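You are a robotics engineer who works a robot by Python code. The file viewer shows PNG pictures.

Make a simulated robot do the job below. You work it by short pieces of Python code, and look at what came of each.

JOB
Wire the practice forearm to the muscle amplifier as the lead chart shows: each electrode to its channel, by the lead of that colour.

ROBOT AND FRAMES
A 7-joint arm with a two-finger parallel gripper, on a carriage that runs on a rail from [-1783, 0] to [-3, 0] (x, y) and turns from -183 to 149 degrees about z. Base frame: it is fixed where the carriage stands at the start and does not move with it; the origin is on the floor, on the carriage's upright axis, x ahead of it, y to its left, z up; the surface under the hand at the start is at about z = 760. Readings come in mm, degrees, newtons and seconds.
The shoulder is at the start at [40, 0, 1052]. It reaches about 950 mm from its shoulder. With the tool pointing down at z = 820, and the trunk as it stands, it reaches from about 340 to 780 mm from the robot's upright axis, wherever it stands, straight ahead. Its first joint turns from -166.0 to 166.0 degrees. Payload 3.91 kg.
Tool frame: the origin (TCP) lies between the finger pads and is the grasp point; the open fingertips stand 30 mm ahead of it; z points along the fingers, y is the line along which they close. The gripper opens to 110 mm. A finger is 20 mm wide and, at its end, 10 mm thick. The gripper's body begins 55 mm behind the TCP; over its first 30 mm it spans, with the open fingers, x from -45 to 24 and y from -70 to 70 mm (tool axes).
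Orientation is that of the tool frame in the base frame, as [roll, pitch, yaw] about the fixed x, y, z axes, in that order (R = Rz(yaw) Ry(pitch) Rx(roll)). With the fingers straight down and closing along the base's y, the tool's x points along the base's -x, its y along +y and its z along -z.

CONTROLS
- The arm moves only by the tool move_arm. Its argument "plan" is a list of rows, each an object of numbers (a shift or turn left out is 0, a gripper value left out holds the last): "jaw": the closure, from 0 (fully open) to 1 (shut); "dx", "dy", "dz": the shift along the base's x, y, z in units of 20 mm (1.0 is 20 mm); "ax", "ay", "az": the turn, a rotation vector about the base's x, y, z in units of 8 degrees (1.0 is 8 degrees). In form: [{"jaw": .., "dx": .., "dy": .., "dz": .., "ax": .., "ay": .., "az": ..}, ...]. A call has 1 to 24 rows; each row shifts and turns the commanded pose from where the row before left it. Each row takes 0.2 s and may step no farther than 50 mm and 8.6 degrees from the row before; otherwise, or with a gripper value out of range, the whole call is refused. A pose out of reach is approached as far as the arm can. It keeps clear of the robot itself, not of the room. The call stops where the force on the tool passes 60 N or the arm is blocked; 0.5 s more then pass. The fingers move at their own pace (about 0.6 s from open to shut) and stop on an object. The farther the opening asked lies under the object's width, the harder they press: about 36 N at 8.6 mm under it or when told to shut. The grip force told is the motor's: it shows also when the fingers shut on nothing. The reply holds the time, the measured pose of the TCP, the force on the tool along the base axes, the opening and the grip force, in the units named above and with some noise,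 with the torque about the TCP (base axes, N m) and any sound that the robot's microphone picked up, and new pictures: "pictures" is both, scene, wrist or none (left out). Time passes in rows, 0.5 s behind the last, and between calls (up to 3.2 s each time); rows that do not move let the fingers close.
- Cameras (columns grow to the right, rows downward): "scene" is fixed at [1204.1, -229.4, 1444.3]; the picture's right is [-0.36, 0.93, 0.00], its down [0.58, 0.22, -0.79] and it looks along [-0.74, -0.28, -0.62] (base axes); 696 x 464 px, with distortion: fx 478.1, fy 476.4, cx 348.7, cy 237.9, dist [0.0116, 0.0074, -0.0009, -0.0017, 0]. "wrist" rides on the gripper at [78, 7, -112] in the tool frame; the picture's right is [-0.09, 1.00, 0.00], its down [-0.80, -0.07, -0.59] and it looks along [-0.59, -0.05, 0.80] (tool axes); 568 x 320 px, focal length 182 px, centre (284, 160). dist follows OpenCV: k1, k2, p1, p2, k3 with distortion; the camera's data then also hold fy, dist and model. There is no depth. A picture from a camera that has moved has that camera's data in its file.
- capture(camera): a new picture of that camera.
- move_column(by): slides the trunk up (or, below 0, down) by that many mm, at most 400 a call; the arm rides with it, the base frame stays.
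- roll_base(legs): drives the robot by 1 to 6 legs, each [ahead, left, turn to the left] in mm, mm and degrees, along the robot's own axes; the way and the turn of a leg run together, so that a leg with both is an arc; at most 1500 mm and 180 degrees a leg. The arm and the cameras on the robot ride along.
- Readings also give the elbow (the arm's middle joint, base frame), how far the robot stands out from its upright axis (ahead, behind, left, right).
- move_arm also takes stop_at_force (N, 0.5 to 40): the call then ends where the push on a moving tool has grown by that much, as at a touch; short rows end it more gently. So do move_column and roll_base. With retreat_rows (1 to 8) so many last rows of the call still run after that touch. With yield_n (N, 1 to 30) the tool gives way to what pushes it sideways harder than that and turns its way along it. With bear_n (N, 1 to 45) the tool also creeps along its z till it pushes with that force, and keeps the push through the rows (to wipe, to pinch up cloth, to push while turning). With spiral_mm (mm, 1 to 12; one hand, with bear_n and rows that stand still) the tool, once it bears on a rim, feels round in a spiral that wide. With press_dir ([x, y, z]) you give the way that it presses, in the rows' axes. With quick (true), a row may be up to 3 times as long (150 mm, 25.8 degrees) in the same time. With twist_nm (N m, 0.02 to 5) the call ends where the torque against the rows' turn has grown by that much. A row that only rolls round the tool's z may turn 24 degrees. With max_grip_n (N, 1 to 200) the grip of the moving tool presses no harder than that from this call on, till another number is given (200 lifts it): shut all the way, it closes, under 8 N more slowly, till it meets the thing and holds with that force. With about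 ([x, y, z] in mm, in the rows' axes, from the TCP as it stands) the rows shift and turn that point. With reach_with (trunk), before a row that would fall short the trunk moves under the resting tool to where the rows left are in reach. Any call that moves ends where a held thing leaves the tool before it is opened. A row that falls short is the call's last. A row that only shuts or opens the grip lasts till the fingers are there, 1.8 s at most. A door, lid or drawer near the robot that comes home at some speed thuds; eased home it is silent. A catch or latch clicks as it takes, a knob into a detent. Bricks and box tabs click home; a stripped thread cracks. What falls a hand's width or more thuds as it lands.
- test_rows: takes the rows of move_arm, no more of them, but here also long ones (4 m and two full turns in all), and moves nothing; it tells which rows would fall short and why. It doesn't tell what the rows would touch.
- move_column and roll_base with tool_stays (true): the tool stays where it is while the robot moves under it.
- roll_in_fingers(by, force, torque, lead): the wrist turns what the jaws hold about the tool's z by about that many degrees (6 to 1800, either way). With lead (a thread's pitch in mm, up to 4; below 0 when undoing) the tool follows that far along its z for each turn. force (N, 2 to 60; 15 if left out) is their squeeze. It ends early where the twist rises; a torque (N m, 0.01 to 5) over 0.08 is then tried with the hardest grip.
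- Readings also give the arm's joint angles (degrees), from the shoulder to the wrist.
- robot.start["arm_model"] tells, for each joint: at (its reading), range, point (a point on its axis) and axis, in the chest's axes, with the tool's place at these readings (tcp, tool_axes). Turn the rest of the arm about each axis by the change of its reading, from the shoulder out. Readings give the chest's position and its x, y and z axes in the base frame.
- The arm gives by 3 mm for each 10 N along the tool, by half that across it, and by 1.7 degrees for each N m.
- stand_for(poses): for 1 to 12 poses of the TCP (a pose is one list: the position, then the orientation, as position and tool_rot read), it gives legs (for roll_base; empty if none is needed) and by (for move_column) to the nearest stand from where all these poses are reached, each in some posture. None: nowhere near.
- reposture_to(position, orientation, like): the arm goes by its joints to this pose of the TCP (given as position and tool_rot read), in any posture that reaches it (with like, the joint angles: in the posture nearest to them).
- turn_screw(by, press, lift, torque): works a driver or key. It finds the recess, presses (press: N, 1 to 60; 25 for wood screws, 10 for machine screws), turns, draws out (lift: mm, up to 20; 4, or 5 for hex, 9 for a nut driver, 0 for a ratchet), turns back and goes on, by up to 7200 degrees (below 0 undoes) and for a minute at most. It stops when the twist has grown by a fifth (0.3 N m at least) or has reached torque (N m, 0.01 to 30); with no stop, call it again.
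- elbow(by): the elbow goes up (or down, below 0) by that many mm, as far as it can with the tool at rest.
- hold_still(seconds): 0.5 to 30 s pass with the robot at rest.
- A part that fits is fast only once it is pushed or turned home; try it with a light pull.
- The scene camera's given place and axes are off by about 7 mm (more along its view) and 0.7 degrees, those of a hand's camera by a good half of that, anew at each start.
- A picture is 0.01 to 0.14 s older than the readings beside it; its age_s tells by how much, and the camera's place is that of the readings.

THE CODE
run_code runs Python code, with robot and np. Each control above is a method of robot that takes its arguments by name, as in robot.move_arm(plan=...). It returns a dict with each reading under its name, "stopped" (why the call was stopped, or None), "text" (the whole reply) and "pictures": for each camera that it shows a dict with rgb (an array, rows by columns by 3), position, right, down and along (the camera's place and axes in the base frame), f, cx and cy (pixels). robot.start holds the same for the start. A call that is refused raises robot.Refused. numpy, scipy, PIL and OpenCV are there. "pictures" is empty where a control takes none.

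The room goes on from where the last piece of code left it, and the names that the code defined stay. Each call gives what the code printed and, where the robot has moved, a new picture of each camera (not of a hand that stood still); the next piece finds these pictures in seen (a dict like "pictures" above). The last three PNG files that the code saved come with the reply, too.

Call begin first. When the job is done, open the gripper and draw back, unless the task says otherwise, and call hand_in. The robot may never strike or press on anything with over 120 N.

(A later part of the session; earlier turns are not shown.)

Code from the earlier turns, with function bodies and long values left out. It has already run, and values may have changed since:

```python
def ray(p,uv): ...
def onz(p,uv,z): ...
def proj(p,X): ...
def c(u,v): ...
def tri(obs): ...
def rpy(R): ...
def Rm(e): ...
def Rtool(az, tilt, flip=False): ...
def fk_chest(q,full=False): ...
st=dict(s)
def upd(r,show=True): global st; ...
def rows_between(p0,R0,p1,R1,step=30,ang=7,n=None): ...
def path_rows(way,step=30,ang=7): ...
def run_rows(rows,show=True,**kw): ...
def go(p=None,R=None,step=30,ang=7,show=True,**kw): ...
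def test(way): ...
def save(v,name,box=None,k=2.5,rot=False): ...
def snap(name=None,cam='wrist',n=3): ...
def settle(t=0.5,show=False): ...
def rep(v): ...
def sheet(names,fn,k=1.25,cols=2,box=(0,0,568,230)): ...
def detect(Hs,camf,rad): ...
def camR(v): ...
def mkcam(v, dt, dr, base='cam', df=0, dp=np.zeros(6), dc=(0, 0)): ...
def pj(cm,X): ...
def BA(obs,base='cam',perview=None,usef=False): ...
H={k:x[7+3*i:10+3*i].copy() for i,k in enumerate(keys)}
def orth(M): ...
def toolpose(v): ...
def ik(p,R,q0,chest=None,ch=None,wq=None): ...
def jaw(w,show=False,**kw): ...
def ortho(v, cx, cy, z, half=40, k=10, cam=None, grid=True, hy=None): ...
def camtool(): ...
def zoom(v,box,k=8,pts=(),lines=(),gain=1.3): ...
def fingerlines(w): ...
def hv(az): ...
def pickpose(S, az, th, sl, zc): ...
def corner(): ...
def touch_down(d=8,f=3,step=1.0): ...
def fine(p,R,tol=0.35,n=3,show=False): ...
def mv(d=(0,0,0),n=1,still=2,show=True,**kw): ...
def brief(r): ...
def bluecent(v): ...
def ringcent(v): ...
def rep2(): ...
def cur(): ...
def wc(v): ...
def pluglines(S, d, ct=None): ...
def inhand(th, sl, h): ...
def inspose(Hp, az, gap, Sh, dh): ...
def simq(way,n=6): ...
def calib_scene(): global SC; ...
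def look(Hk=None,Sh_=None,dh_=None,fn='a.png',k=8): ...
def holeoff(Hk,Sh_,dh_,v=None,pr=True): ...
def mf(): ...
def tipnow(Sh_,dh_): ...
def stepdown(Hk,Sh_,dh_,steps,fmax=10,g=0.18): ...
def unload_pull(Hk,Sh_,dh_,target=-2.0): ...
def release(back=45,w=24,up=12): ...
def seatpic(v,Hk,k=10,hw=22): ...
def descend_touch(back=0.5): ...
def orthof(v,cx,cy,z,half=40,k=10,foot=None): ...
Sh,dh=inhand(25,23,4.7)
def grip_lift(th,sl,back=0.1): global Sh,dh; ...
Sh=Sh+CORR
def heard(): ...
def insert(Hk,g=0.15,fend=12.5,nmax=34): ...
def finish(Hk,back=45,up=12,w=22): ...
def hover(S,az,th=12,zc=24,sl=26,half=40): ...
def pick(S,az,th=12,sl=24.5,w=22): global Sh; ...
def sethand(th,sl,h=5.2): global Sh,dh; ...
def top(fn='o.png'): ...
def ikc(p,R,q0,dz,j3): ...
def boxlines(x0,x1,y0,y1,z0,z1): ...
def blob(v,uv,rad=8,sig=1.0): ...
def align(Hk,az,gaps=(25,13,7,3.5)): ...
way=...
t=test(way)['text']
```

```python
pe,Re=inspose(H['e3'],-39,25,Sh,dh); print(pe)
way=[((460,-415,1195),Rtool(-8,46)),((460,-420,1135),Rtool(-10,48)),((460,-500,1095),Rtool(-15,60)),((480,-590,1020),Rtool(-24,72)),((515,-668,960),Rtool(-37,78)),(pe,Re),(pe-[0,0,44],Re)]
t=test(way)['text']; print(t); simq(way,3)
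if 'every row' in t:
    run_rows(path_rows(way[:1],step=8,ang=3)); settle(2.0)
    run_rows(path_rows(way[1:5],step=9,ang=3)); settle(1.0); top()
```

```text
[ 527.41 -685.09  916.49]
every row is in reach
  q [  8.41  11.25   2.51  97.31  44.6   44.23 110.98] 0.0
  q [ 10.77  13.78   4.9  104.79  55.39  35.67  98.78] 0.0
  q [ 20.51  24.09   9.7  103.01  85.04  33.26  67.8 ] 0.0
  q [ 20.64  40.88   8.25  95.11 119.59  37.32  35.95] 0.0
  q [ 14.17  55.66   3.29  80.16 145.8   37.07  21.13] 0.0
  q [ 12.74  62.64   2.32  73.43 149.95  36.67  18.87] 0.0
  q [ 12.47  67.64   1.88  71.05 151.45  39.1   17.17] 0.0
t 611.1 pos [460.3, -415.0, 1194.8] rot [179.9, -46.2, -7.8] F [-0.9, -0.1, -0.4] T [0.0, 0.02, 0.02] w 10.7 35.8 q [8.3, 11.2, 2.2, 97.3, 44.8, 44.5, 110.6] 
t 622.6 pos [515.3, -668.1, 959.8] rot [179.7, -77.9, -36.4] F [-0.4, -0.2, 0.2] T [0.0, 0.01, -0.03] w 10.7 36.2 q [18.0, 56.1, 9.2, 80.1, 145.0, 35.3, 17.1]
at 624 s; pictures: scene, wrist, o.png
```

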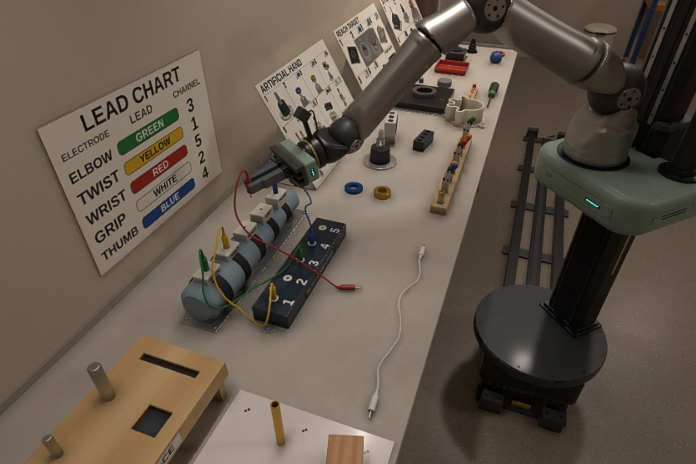

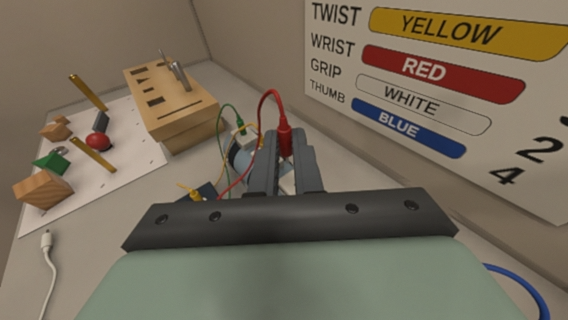

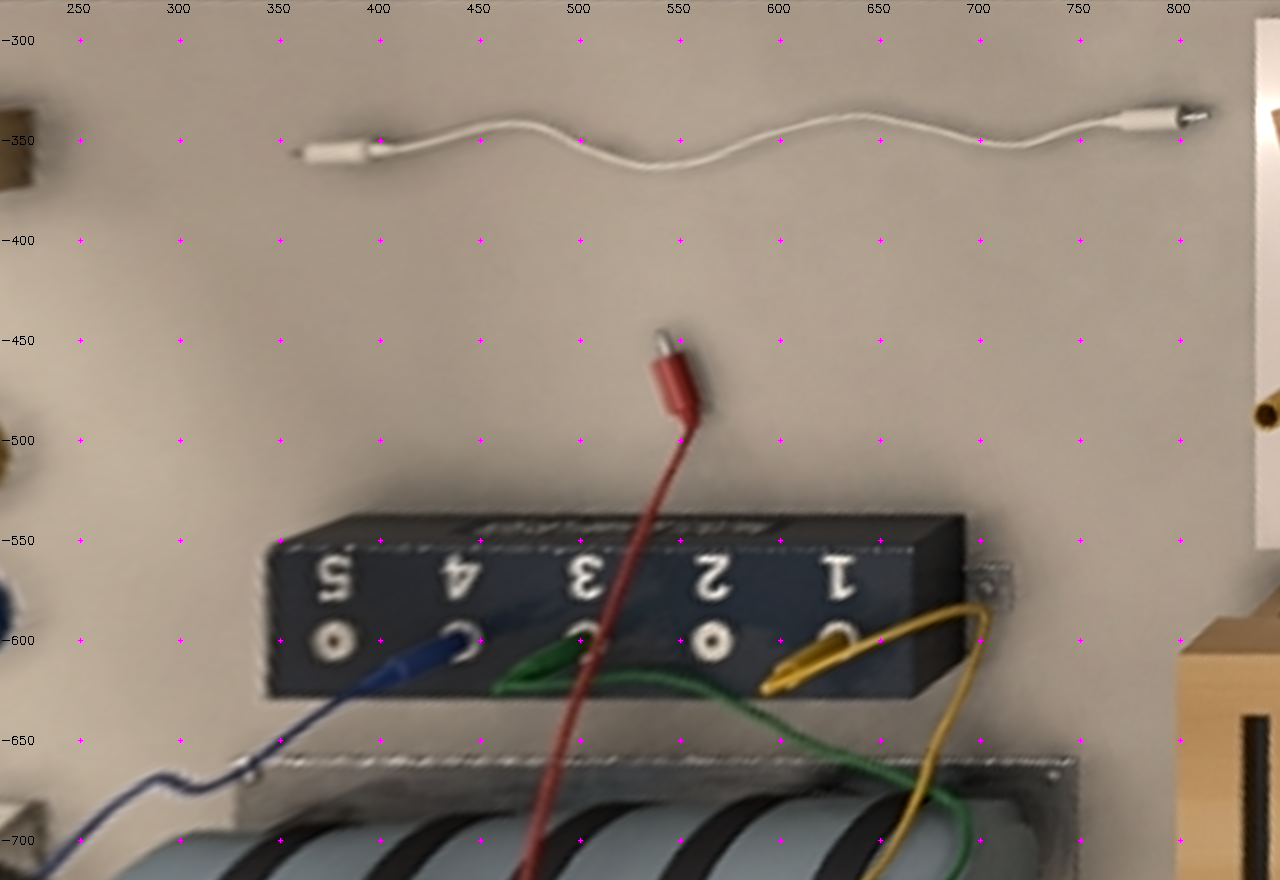

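```python
e=align('e3',-40); print(e); brief(st)
v=look('e3',Sh,dh)
```

```text
hole px [288.66 178.9 ] score 20.5 seen-map [-0.4   0.66] hole-tip seen [ -0.52   0.88 -25.99] map [ -0.11   0.22 -25.99]
hole px [288.55 170.29] score 16.9 seen-map [0.57 0.4 ] hole-tip seen [  0.7   -1.08 -14.  ] map [  0.12  -1.48 -14.  ]
hole px [288.03 166.07] score 16.2 seen-map [-0.56  0.56] hole-tip seen [-0.65  0.06 -5.03] map [-0.09 -0.5  -5.03]
hole px [287.98 165.35] score 16.0 seen-map [-0.27  0.82] hole-tip seen [-0.33 -0.21 -4.44] map [-0.06 -1.03 -4.44]
[-0.28 -0.29 -4.44]
t 629.2 pos [528.8, -683.2, 895.7] rot [179.8, -77.9, -39.8] F [0.0, 0.0, -0.9] T [0.0, -0.02, 0.0] w 10.7 35.8 q [15.1, 64.9, 6.9, 72.9, 152.3, 36.4, 12.7] ['mean force: [0.08, -0.33, 0.09]']
tip [ 546.98 -699.87  862.43] dir [-0.  0. -1.] ('tip-hole', array([0.06, 1.03, 4.44]))
at 629 s; pictures: scene, wrist, a.png
```

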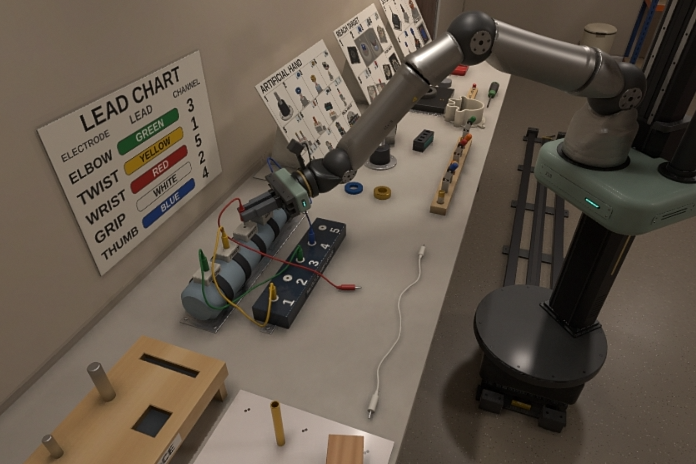

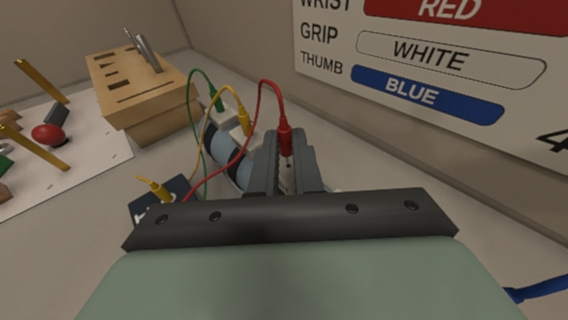

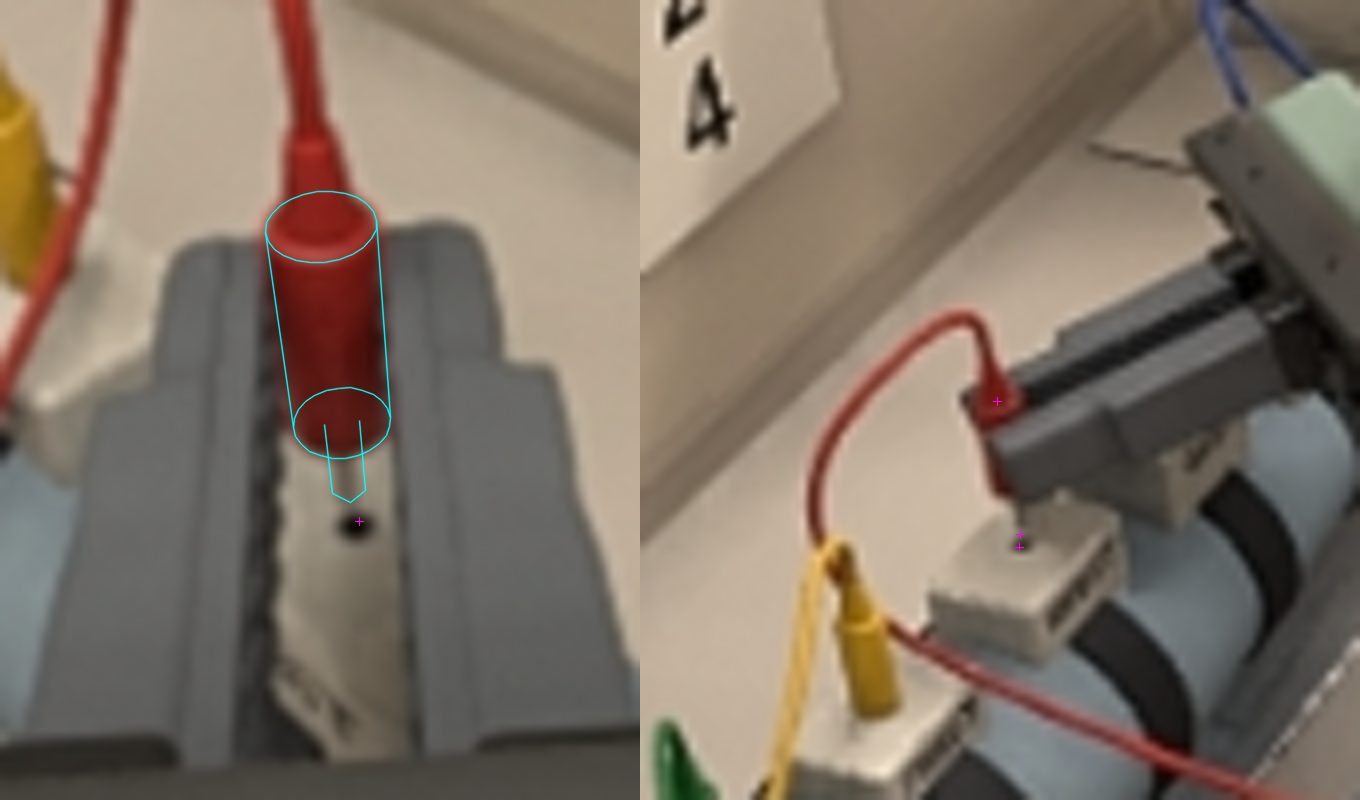

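```python
mv((-0.2,-0.2,0),show=False)
res=insert('e3'); print(res)
if res=='home': finish('e3',back=45,up=20)
else: v=look('e3',Sh,dh)
```

```text
0 tip-hole [-0.79  0.36  3.35] F [-0.22 -0.08 -0.16] w 10.7  
1 tip-hole [-1.07  0.38  2.18] F [ 0.02 -0.17 -0.1 ] w 10.7  
2 tip-hole [-1.07  0.38  2.13] F [-0.57 -0.22 -0.23] w 10.7  
3 tip-hole [-1.48 -0.37  0.61] F [-0.09 -0.32 -0.06] w 10.7  
4 tip-hole [-0.73 -0.75 -0.03] F [-0.17 -0.35 -0.22] w 10.7  
5 tip-hole [-1.09 -0.58 -2.08] F [ 0.01  0.36 -0.12] w 10.7  
6 tip-hole [-0.04 -0.14 -2.31] F [-0.4   0.25  0.68] w 10.7  
7 tip-hole [-0.1   0.33 -3.52] F [-0.37  0.56  0.41] w 10.7  
8 tip-hole [ 0.24  0.13 -3.49] F [-0.27 -0.06  1.34] w 10.7  
9 tip-hole [ 0.22  0.22 -5.39] F [ 1.01 -0.16  1.95] w 10.7  
10 tip-hole [-0.14 -0.   -6.61] F [ 1.94 -0.31  2.27] w 10.7  
11 tip-hole [-0.09 -0.09 -7.17] F [ 0.84 -0.5   2.49] w 10.7  
12 tip-hole [-0.   -0.14 -7.33] F [0.65 0.29 2.43] w 10.7  
13 tip-hole [ 0.33 -0.12 -7.43] F [ 0.25 -0.04  3.47] w 10.7  
14 tip-hole [ 0.3  -0.13 -8.02] F [0.4  0.21 4.26] w 10.7  
15 tip-hole [ 0.32  0.46 -8.76] F [-0.01  0.41  5.01] w 10.7  
16 tip-hole [ 0.48  0.21 -9.02] F [ 1.46 -1.4   5.76] w 10.7  
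17 tip-hole [ 0.43 -0.27 -9.65] F [0.02 0.65 6.19] w 10.7  
18 tip-hole [ -0.28  -0.22 -10.36] F [-0.64  0.76  8.26] w 10.7  
19 tip-hole [ -0.78  -0.33 -10.46] F [-0.65  0.56  8.54] w 10.7  
20 tip-hole [  0.04   0.05 -10.9 ] F [-0.4   1.12  8.9 ] w 10.7  
21 tip-hole [  0.8   -0.2  -12.91] F [-0.33  1.02  6.8 ] w 10.7  ['heard: snap']
22 tip-hole [  0.65   0.   -14.55] F [0.08 0.65 7.2 ] w 10.7  
23 tip-hole [  0.65   0.05 -14.88] F [-0.69  1.    7.94] w 10.7  
24 tip-hole [  0.93   0.47 -14.9 ] F [-0.39  1.34  9.37] w 10.7  
25 tip-hole [  0.89   0.2  -13.96] F [ 0.8  -1.14 10.33] w 10.7  
home
pull: depth before -14.0 now [  0.96   0.47 -13.99] F [ 0.18 -0.42 -1.89]
press: [  0.54  -0.08 -14.08] F [-0.98 -0.05  4.2 ]
t 659.9 pos [493.4, -655.6, 902.9] rot [179.4, -78.2, -39.4] F [-0.9, 0.1, 0.0] T [0.05, 0.0, 0.01] w 21.7 0.0 q [16.5, 59.3, 6.2, 84.8, 154.2, 42.9, 10.0] ['mean force: [-0.06, 0.6, -0.28]']
at 660 s; pictures: scene, wrist, a.png
```

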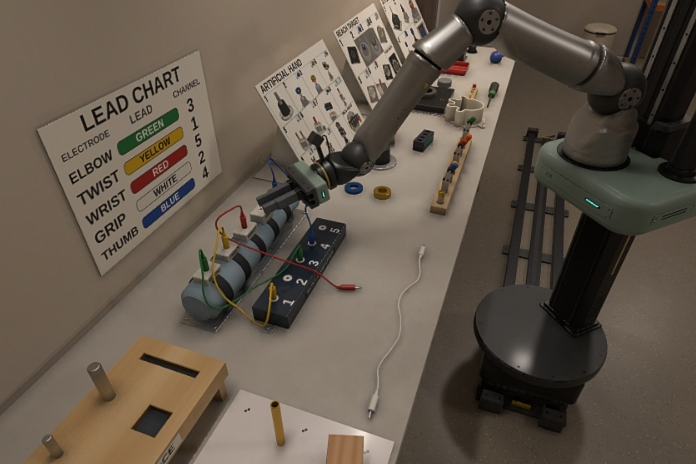

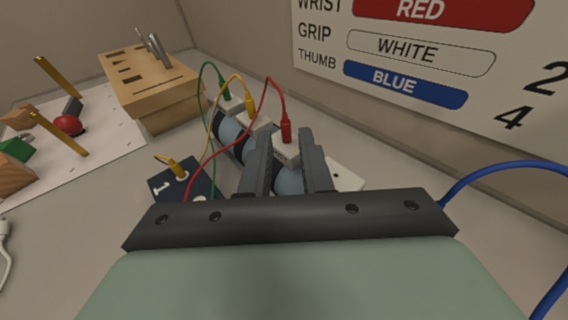

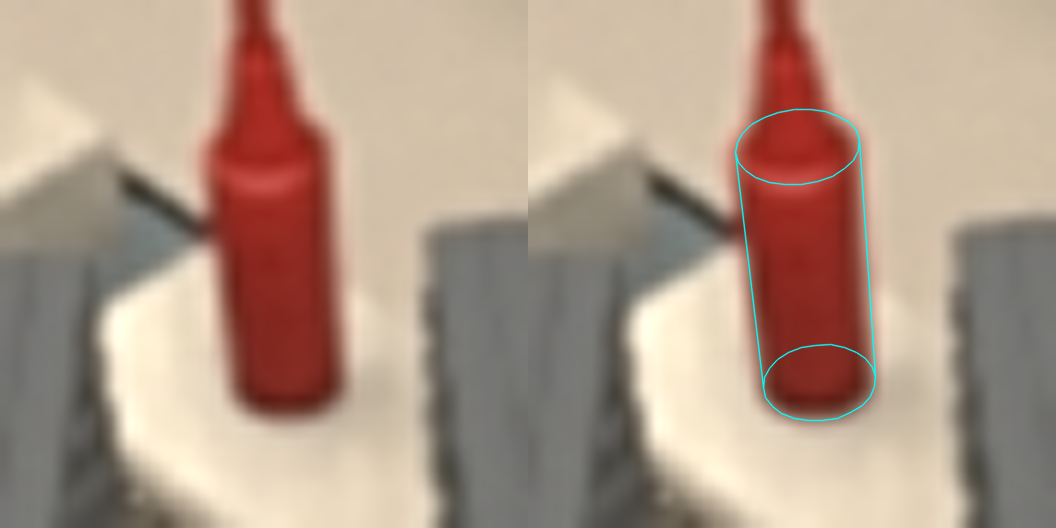

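```python
way=[((490,-630,990),Rtool(-32,72)),((470,-440,1000),Rtool(0,0)),((470,-420,990),Rtool(90,0)),((500,-410,970),Rtool(0,0,True)),((540,-440,900),Rtool(100,5,True))]
t=test(way)['text']; print(t); simq(way,3)
if 'every row' in t:
    run_rows(path_rows(way,step=25,ang=8)); settle()
    hover((543,-457),108,zc=30)
```

```text
every row is in reach
  q [ 21.93  47.17  12.02  89.33 132.18  31.18  25.37] 0.0
  q [-27.31  44.09 -41.36  78.03  29.56  68.78 117.81] 0.0
  q [-18.09  38.07 -21.64  82.28  14.87  62.47  38.16] 0.0
  q [ -7.22  40.12  -1.    79.11   0.75  60.77 -39.5 ] 0.0
  q [   4.83   56.8    21.22   62.48  -15.51   67.21 -131.22] 0.0
t 671.5 pos [540.3, -441.3, 900.9] rot [-179.9, 5.3, -80.1] F [-0.5, 0.9, -0.9] T [0.0, 0.0, -0.01] w 21.7 0.1 q [11.0, 60.0, 35.2, 61.6, -28.0, 70.2, -124.9] 
t 673.1 pos [549.4, -476.6, 819.8] rot [-179.9, 12.0, -71.8] F [0.1, 0.1, 0.0] T [0.02, 0.01, -0.02] w 21.7 0.1 q [7.2, 77.6, 35.4, 37.1, -28.5, 81.2, -141.3]
at 674 s; pictures: scene, wrist, o.png
```

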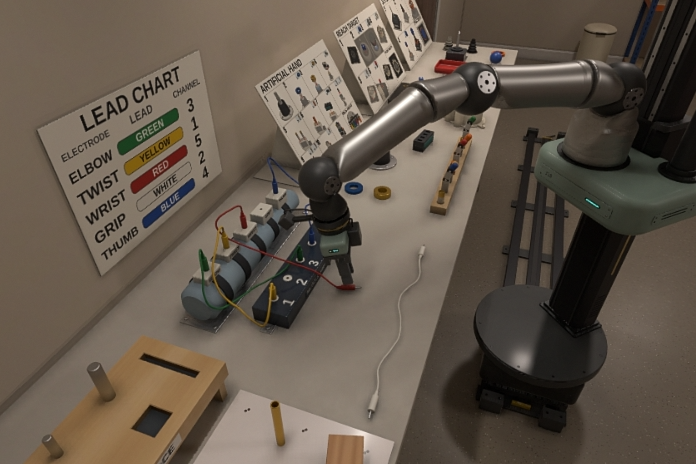

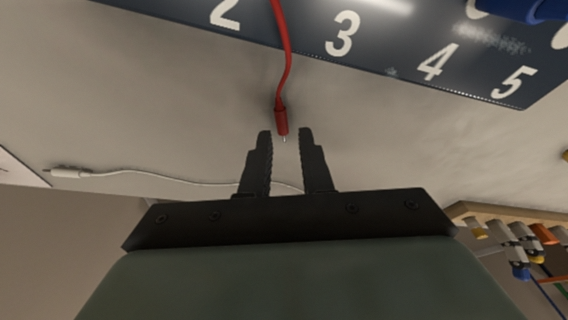

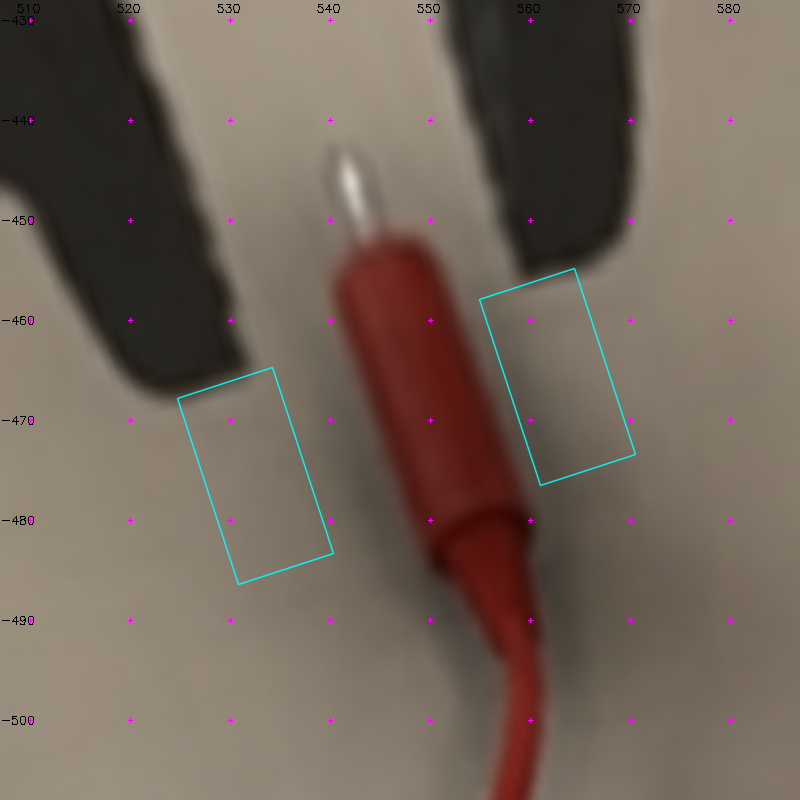

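```python
print(pick((545.7,-455.7),109,sl=24.5))
```

```text
t 678.6 pos [553.3, -477.2, 791.0] rot [180.0, 11.9, -70.8] F [-0.1, 0.0, 0.9] T [0.0, 0.0, 0.03] w 21.7 0.0 q [5.9, 81.1, 34.8, 33.9, -28.9, 80.6, -142.9] ["stopped in row 10: the force on the tool changed by as much as was asked; the commanded pose now lies on the row's line, as far along as the tool got"]
touch: corner z 759.51 F [0.2  0.09 2.46]
clear: F [0.01 0.07 0.31] corner [ 553.88 -479.92  759.66]
t 681.0 pos [553.2, -477.3, 791.2] rot [180.0, 12.0, -70.8] F [0.4, 0.0, -0.1] T [0.0, 0.02, -0.01] w 10.4 35.8 q [5.9, 81.0, 34.8, 33.9, -28.9, 80.6, -142.9] ['mean force: [-0.01, 0.04, 0.53]']
t 681.5 pos [553.3, -477.3, 791.1] rot [180.0, 12.0, -70.8] F [0.1, -0.8, 0.9] T [0.0, 0.0, -0.02] w 10.4 36.6 q [5.9, 81.0, 34.8, 33.9, -28.9, 80.6, -142.9] ['mean force: [-0.15, -0.32, 0.16]']
t 682.4 pos [553.4, -476.6, 795.5] rot [180.0, 11.9, -70.8] F [0.5, 0.2, 0.2] T [0.02, 0.02, 0.02] w 10.4 36.3 q [6.0, 80.6, 34.8, 34.2, -28.9, 80.7, -142.8] ['mean force: [0.43, 0.24, 0.19]']
t 683.7 pos [554.6, -476.1, 812.6] rot [180.0, 12.0, -70.8] F [0.1, 0.5, -0.5] T [-0.02, -0.01, 0.01] w 10.4 35.7 q [6.2, 78.9, 34.9, 35.0, -28.5, 81.7, -142.5] ['mean force: [-0.16, 0.02, -0.11]']
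True
at 684 s; pictures: scene, wrist, a.png
```

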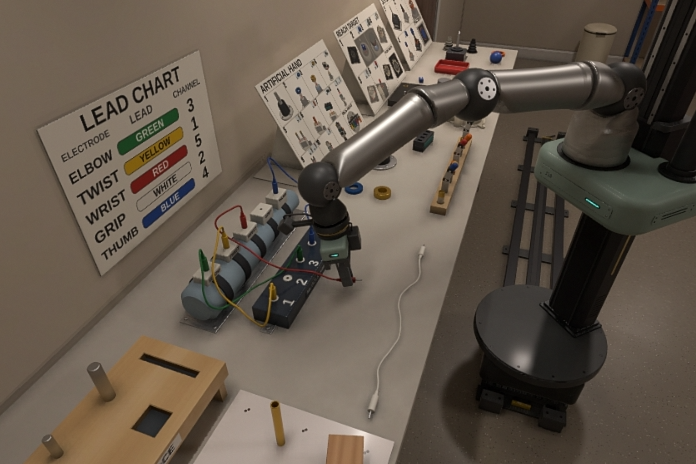

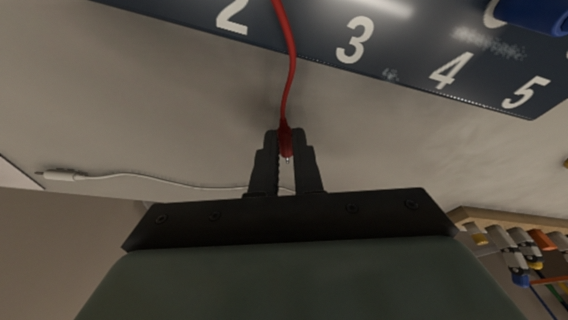

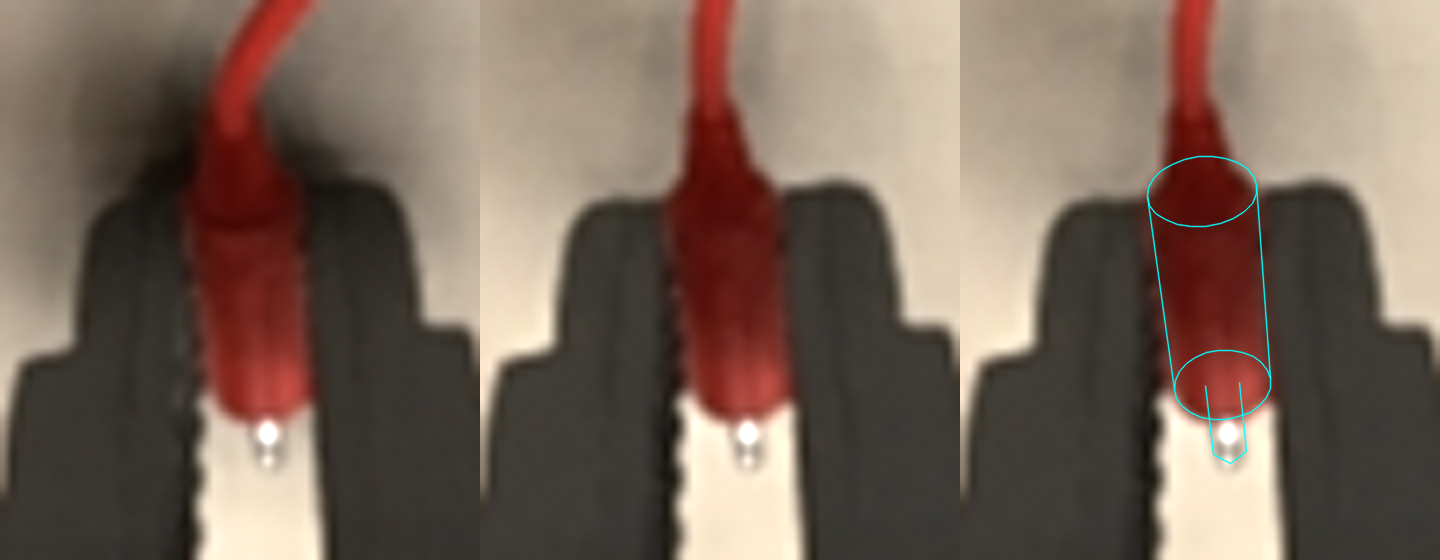

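```python
sethand(12,25.2)
pe,Re=inspose(H['c5'],-78,25,Sh,dh); print(pe)
way=[((545,-485,900),Rtool(104,0,True)),((520,-510,1000),Rtool(-82,30)),((460,-550,1030),Rtool(-82,68)),((405,-575,1000),Rtool(-80,78)),((405,-565,920),Re),(pe,Re),(pe-[0,0,44],Re)]
t=test(way)['text']; print(t); simq(way,3)
if 'every row' in t: run_rows(path_rows(way[:5],step=10,ang=4)); settle(1.0); v=look('c5',Sh,dh)
```

```text
[ 411.12 -558.87  855.05]
every row is in reach
  q [  10.13   62.54   32.98   55.04  -30.98   69.77 -131.33] 0.0
  q [   5.93   42.1    20.98   78.02  -48.11   48.68 -107.55] 0.0
  q [  -2.74   35.06    4.43  101.44 -111.5    43.94  -45.11] 0.0
  q [   2.42   38.22    2.96  109.64 -136.26   53.75  -23.55] 0.0
  q [   2.67   47.48    3.37  110.21 -142.89   60.87  -15.63] 0.0
  q [   1.78   56.36    3.51  106.91 -143.95   65.73  -12.44] 0.0
  q [   1.64   62.52    3.32  103.69 -144.97   68.09  -10.54] 0.0
t 693.8 pos [404.8, -565.4, 920.1] rot [178.7, -78.0, -77.0] F [0.8, 1.0, -0.6] T [0.0, 0.0, 0.01] w 10.4 35.6 q [-6.2, 47.8, -7.5, 109.9, -141.2, 56.5, -10.0] 
tip [ 409.13 -590.92  886.19] dir [-0. -0. -1.] ('tip-hole', array([-7.21, -7.49, 90.54]))
at 695 s; pictures: scene, wrist, a.png
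```

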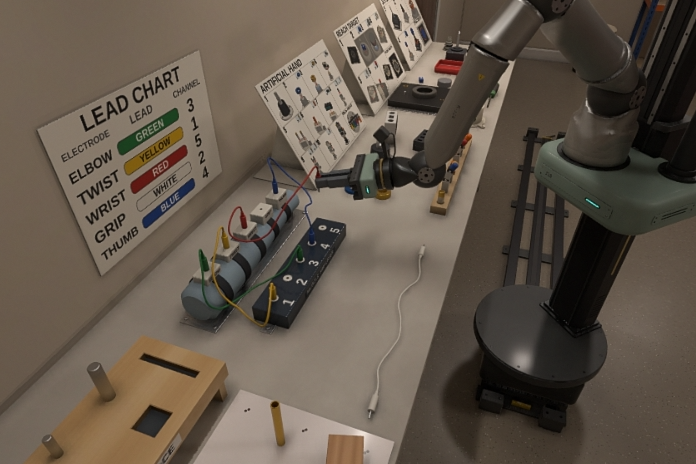

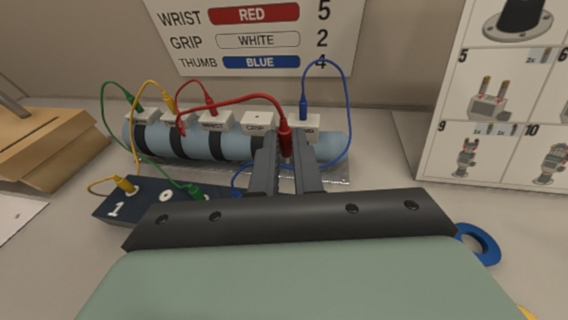

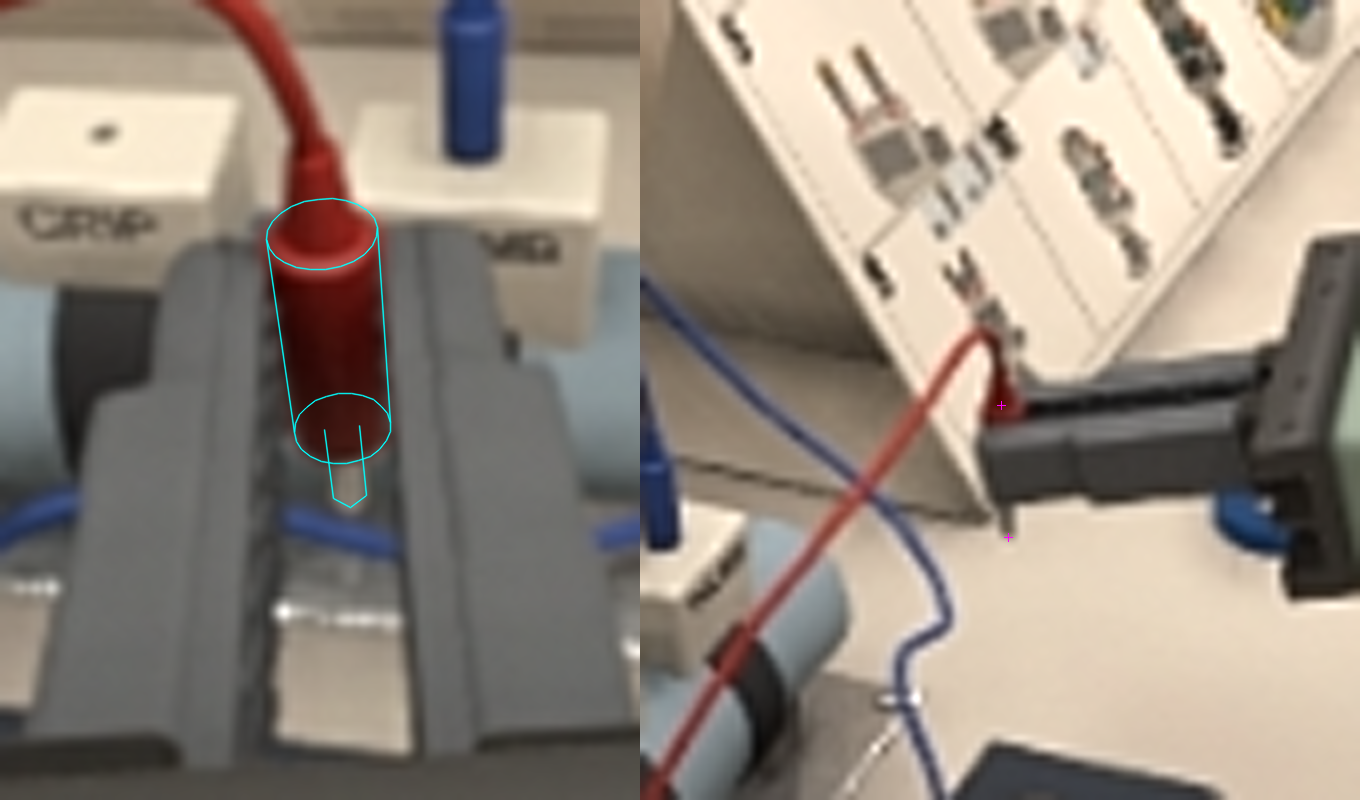

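```python
go(pe+[0,6,35],Re,step=8,ang=3,show=False,stop_at_force=5)
e=align('c5',-78); print(e); brief(st)
v=look('c5',Sh,dh)
```

```text
hole px [288.67 177.7 ] score 20.5 seen-map [ 0.45 -0.06] hole-tip seen [  0.27  -0.02 -24.35] map [ -0.18   0.04 -24.35]
hole px [288.23 170.15] score 16.3 seen-map [ 0.31 -0.58] hole-tip seen [  0.28  -1.52 -13.26] map [ -0.03  -0.95 -13.26]
hole px [288.47 167.59] score 12.1 seen-map [ 0.58 -0.55] hole-tip seen [-0.62 -0.02 -7.07] map [-1.21  0.53 -7.07]
hole px [288.17 165.36] score 11.7 seen-map [ 0.91 -0.34] hole-tip seen [-0.55 -0.07 -3.65] map [-1.46  0.27 -3.65]
[-0.68 -0.08 -3.65]
t 701.1 pos [412.6, -559.1, 834.0] rot [-179.8, -77.9, -78.2] F [-0.3, 0.2, 0.4] T [-0.02, -0.01, 0.02] w 10.4 36.1 q [-6.6, 59.5, -6.4, 105.3, -141.8, 62.2, -5.1] ['mean force: [-0.09, 0.1, 0.06]']
tip [ 417.8 -583.7  799.3] dir [ 0.  0. -1.] ('tip-hole', array([ 1.46, -0.27,  3.65]))
at 701 s; pictures: scene, wrist, a.png
```

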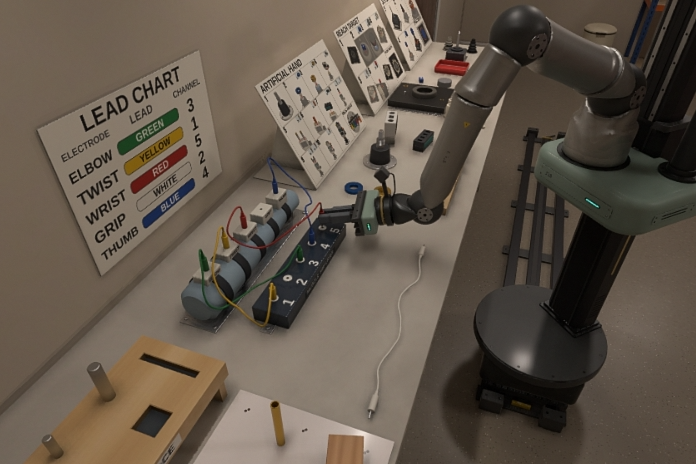

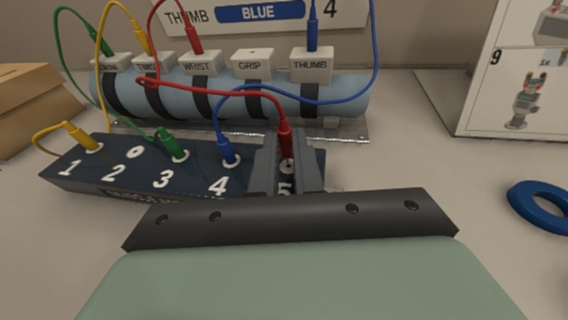

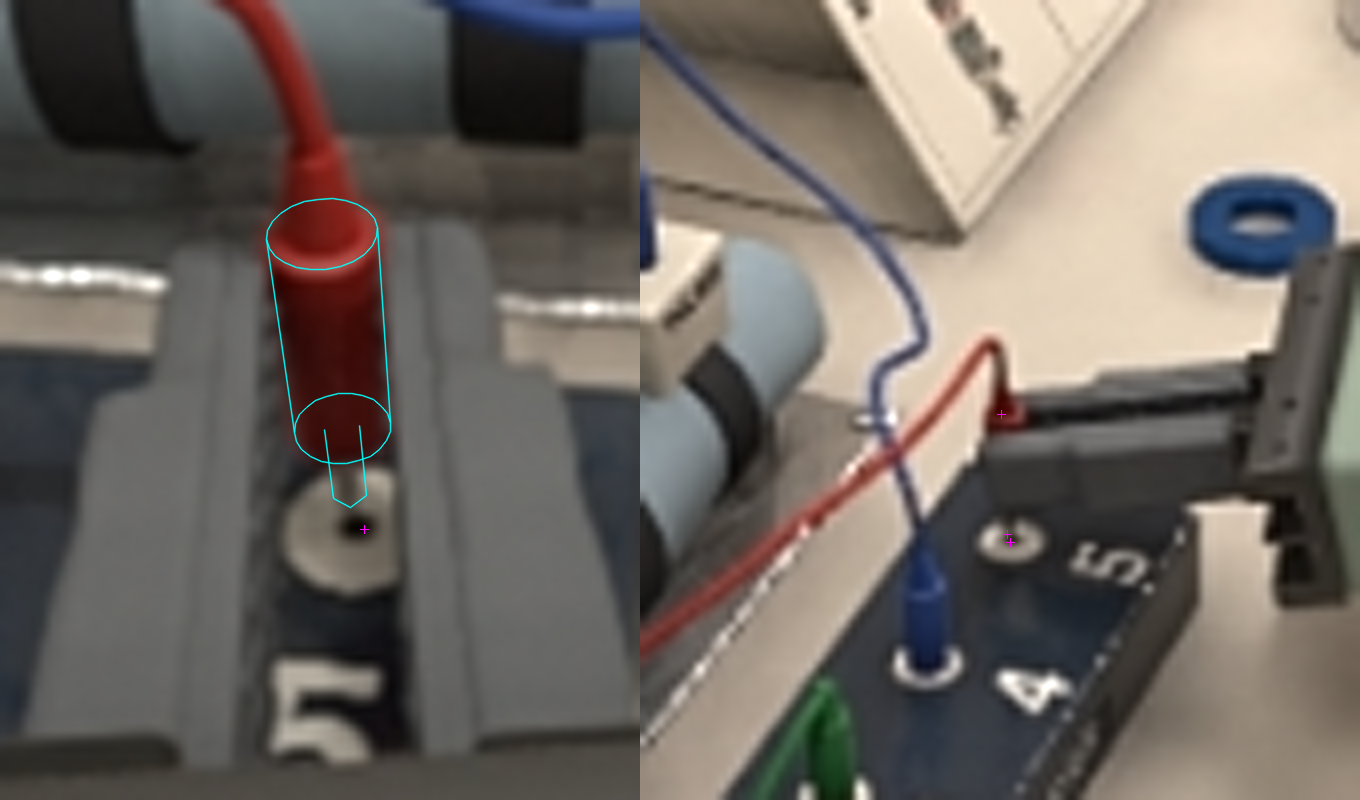

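```python
mv((-0.5,0,0),show=False)
res=insert('c5'); print(res)
if res=='home': finish('c5',back=50,up=16)
else: v=look('c5',Sh,dh)
```

```text
0 tip-hole [ 0.44 -0.67  2.89] F [-0.28  0.04  0.36] w 10.4  
1 tip-hole [ 0.33 -0.69  2.88] F [-0.17 -0.3  -0.51] w 10.4  
2 tip-hole [ 0.09 -1.22  0.87] F [ 0.12 -0.02 -0.18] w 10.4  
3 tip-hole [ 0.3  -1.23  0.33] F [0.01 0.36 0.42] w 10.4  
4 tip-hole [ 0.5  -1.09  0.03] F [-0.32 -0.15  1.85] w 10.4  
5 tip-hole [ 0.18 -0.81 -0.5 ] F [1.37 0.76 2.84] w 10.4  
6 tip-hole [ 0.35 -1.32 -0.38] F [-0.63  2.43  5.26] w 10.4  
rim
tip [ 416.7  -584.75  795.27] dir [ 0. -0. -1.] ('tip-hole', array([ 0.35, -1.32, -0.38]))
at 707 s; pictures: scene, wrist, a.png
```

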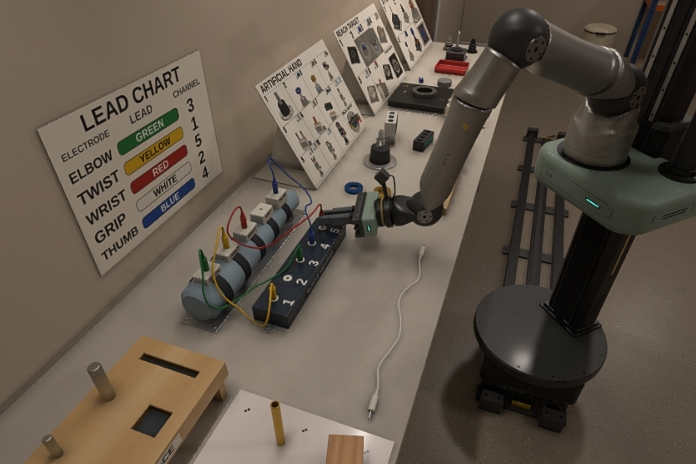

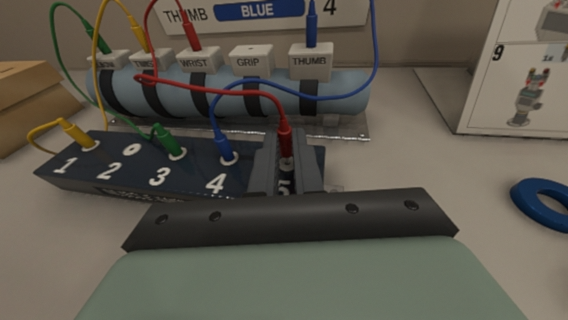

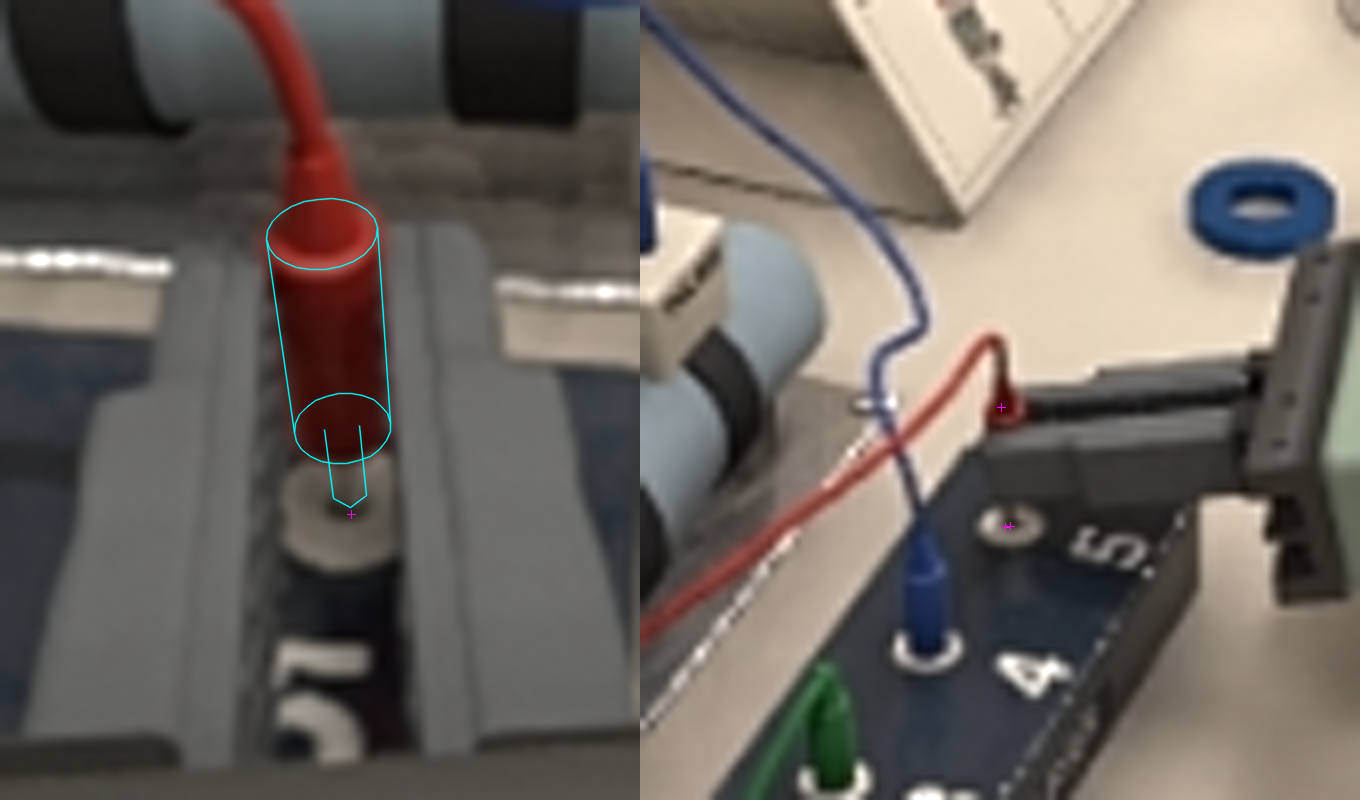

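```python
mv((0,0,4.5),n=2,show=False); mv((0.4,1.2,0),show=True); holeoff('c5',Sh,dh)
res=insert('c5'); print(res)
if res=='home': finish('c5',back=50,up=16)
else: v=look('c5',Sh,dh)
```

```text
t 708.3 pos [412.6, -559.5, 832.1] rot [-179.8, -77.9, -78.3] F [0.0, -0.6, -0.6] T [-0.02, 0.04, 0.01] w 10.4 36.3 q [-6.6, 59.7, -6.4, 105.2, -141.8, 62.3, -5.0] ['mean force: [0.01, 0.19, -0.25]']
hole px [288.08 164.24] score 7.8 seen-map [ 0.71 -0.39] hole-tip seen [-0.43 -0.6  -2.59] map [-1.15 -0.21 -2.59]
0 tip-hole [0.83 0.39 0.98] F [ 0.18 -0.07 -0.43] w 10.4  
1 tip-hole [ 0.58  0.78 -0.82] F [ 0.08 -0.02 -0.26] w 10.4  
2 tip-hole [ 0.55  0.82 -0.82] F [ 0.16 -0.12 -0.14] w 10.4  
3 tip-hole [ 0.2   0.25 -1.47] F [-1.07  0.39  1.32] w 10.4  
4 tip-hole [ 0.5   0.5  -1.51] F [-1.61 -0.36  1.14] w 10.4  
5 tip-hole [ 0.72  0.32 -2.61] F [-1.36 -0.6   2.69] w 10.4  
6 tip-hole [ 0.43  0.73 -5.2 ] F [-1.13 -0.12  2.09] w 10.4  
7 tip-hole [ 0.71  0.16 -6.27] F [1.52 0.51 2.73] w 10.4  
8 tip-hole [ 0.37  0.63 -6.47] F [ 1.44 -1.54  2.58] w 10.4  
9 tip-hole [-0.01  0.21 -6.91] F [0.39 0.23 4.24] w 10.4  
10 tip-hole [ 0.24 -0.56 -8.18] F [0.47 0.28 5.41] w 10.4  
11 tip-hole [-0.31  0.06 -8.16] F [-0.85  0.58  7.12] w 10.4  
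12 tip-hole [-0.02  0.08 -8.39] F [0.12 0.56 6.99] w 10.4  
13 tip-hole [ 0.56  0.29 -8.92] F [0.6  1.13 8.34] w 10.4  
14 tip-hole [  0.17   0.54 -10.21] F [0.52 1.08 6.87] w 10.4  
15 tip-hole [  0.06   0.19 -11.6 ] F [-0.61  0.51  6.34] w 10.4  ['heard: snap']
16 tip-hole [ -0.05  -0.   -12.99] F [-1.03  0.06  7.05] w 10.4  
17 tip-hole [  0.04  -0.09 -13.29] F [-1.01  0.36  7.86] w 10.4  
18 tip-hole [  0.19   0.1  -13.08] F [0.35 0.64 8.63] w 10.4  
19 tip-hole [  0.05   0.14 -13.06] F [ 0.23  1.24 11.42] w 10.4  
home
pull: depth before -13.1 now [ -0.14   0.08 -13.23] F [-0.3  -0.27 -2.48]
press: [ -0.12   0.   -12.58] F [-0.65  0.36  4.95]
t 732.5 pos [401.6, -510.4, 839.5] rot [-179.6, -78.1, -78.2] F [-0.4, 0.2, -0.2] T [0.0, 0.02, -0.01] w 22.3 0.2 q [-8.9, 56.7, -4.5, 113.6, -139.9, 68.3, -3.4] ['mean force: [0.18, 0.51, 0.22]']
at 733 s; pictures: scene, wrist, a.png
```

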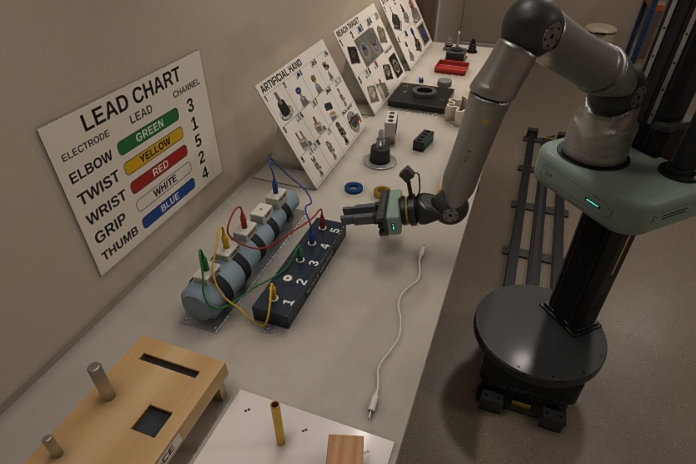

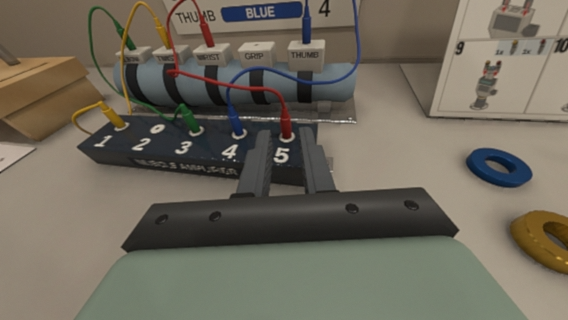

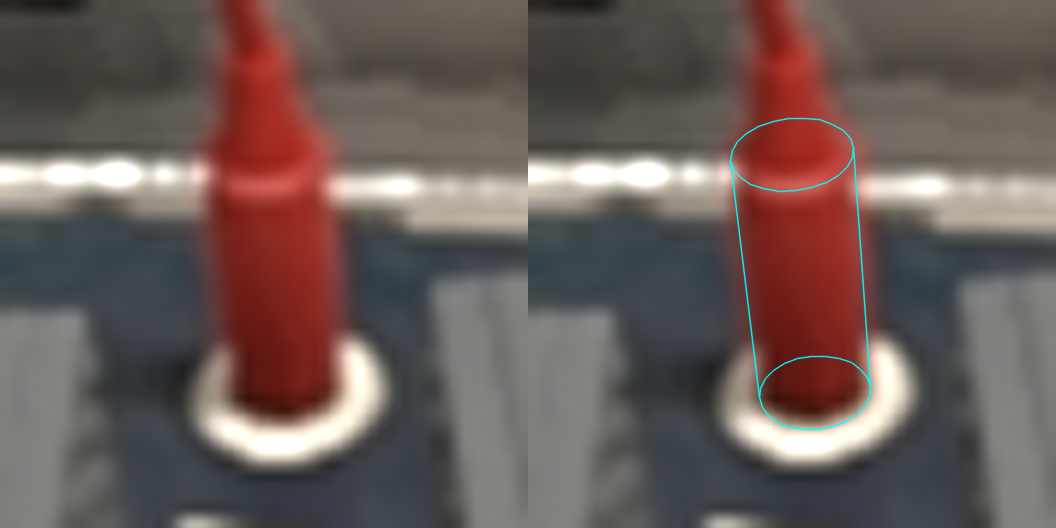

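```python
way=[((405,-490,920),Rtool(-78,70)),((440,-410,990),Rtool(-90,20)),((450,-390,980),Rtool(45,0,True)),((450,-390,980),Rtool(-45,0,True)),((450,-390,980),Rtool(-120,0,True)),((410,-360,890),Rtool(180,8,True))]
t=test(way)['text']; print(t)
if 'every row' in t:
    run_rows(path_rows(way,step=25,ang=8)); settle()
    hover((369,-355),180)
```

```text
every row is in reach
t 742.8 pos [410.3, -360.7, 890.1] rot [180.0, 8.3, 0.1] F [0.2, -0.1, 0.4] T [-0.01, -0.03, -0.02] w 22.3 0.2 q [-31.4, 41.5, -33.6, 100.7, 20.6, 51.4, 123.9] 
t 744.3 pos [391.4, -355.8, 817.1] rot [-179.8, 11.9, 0.1] F [-1.0, 0.0, 0.5] T [-0.01, 0.02, -0.02] w 22.3 0.0 q [-30.0, 49.2, -31.3, 102.5, 22.5, 45.0, 123.0]
at 745 s; pictures: scene, wrist, o.png
```

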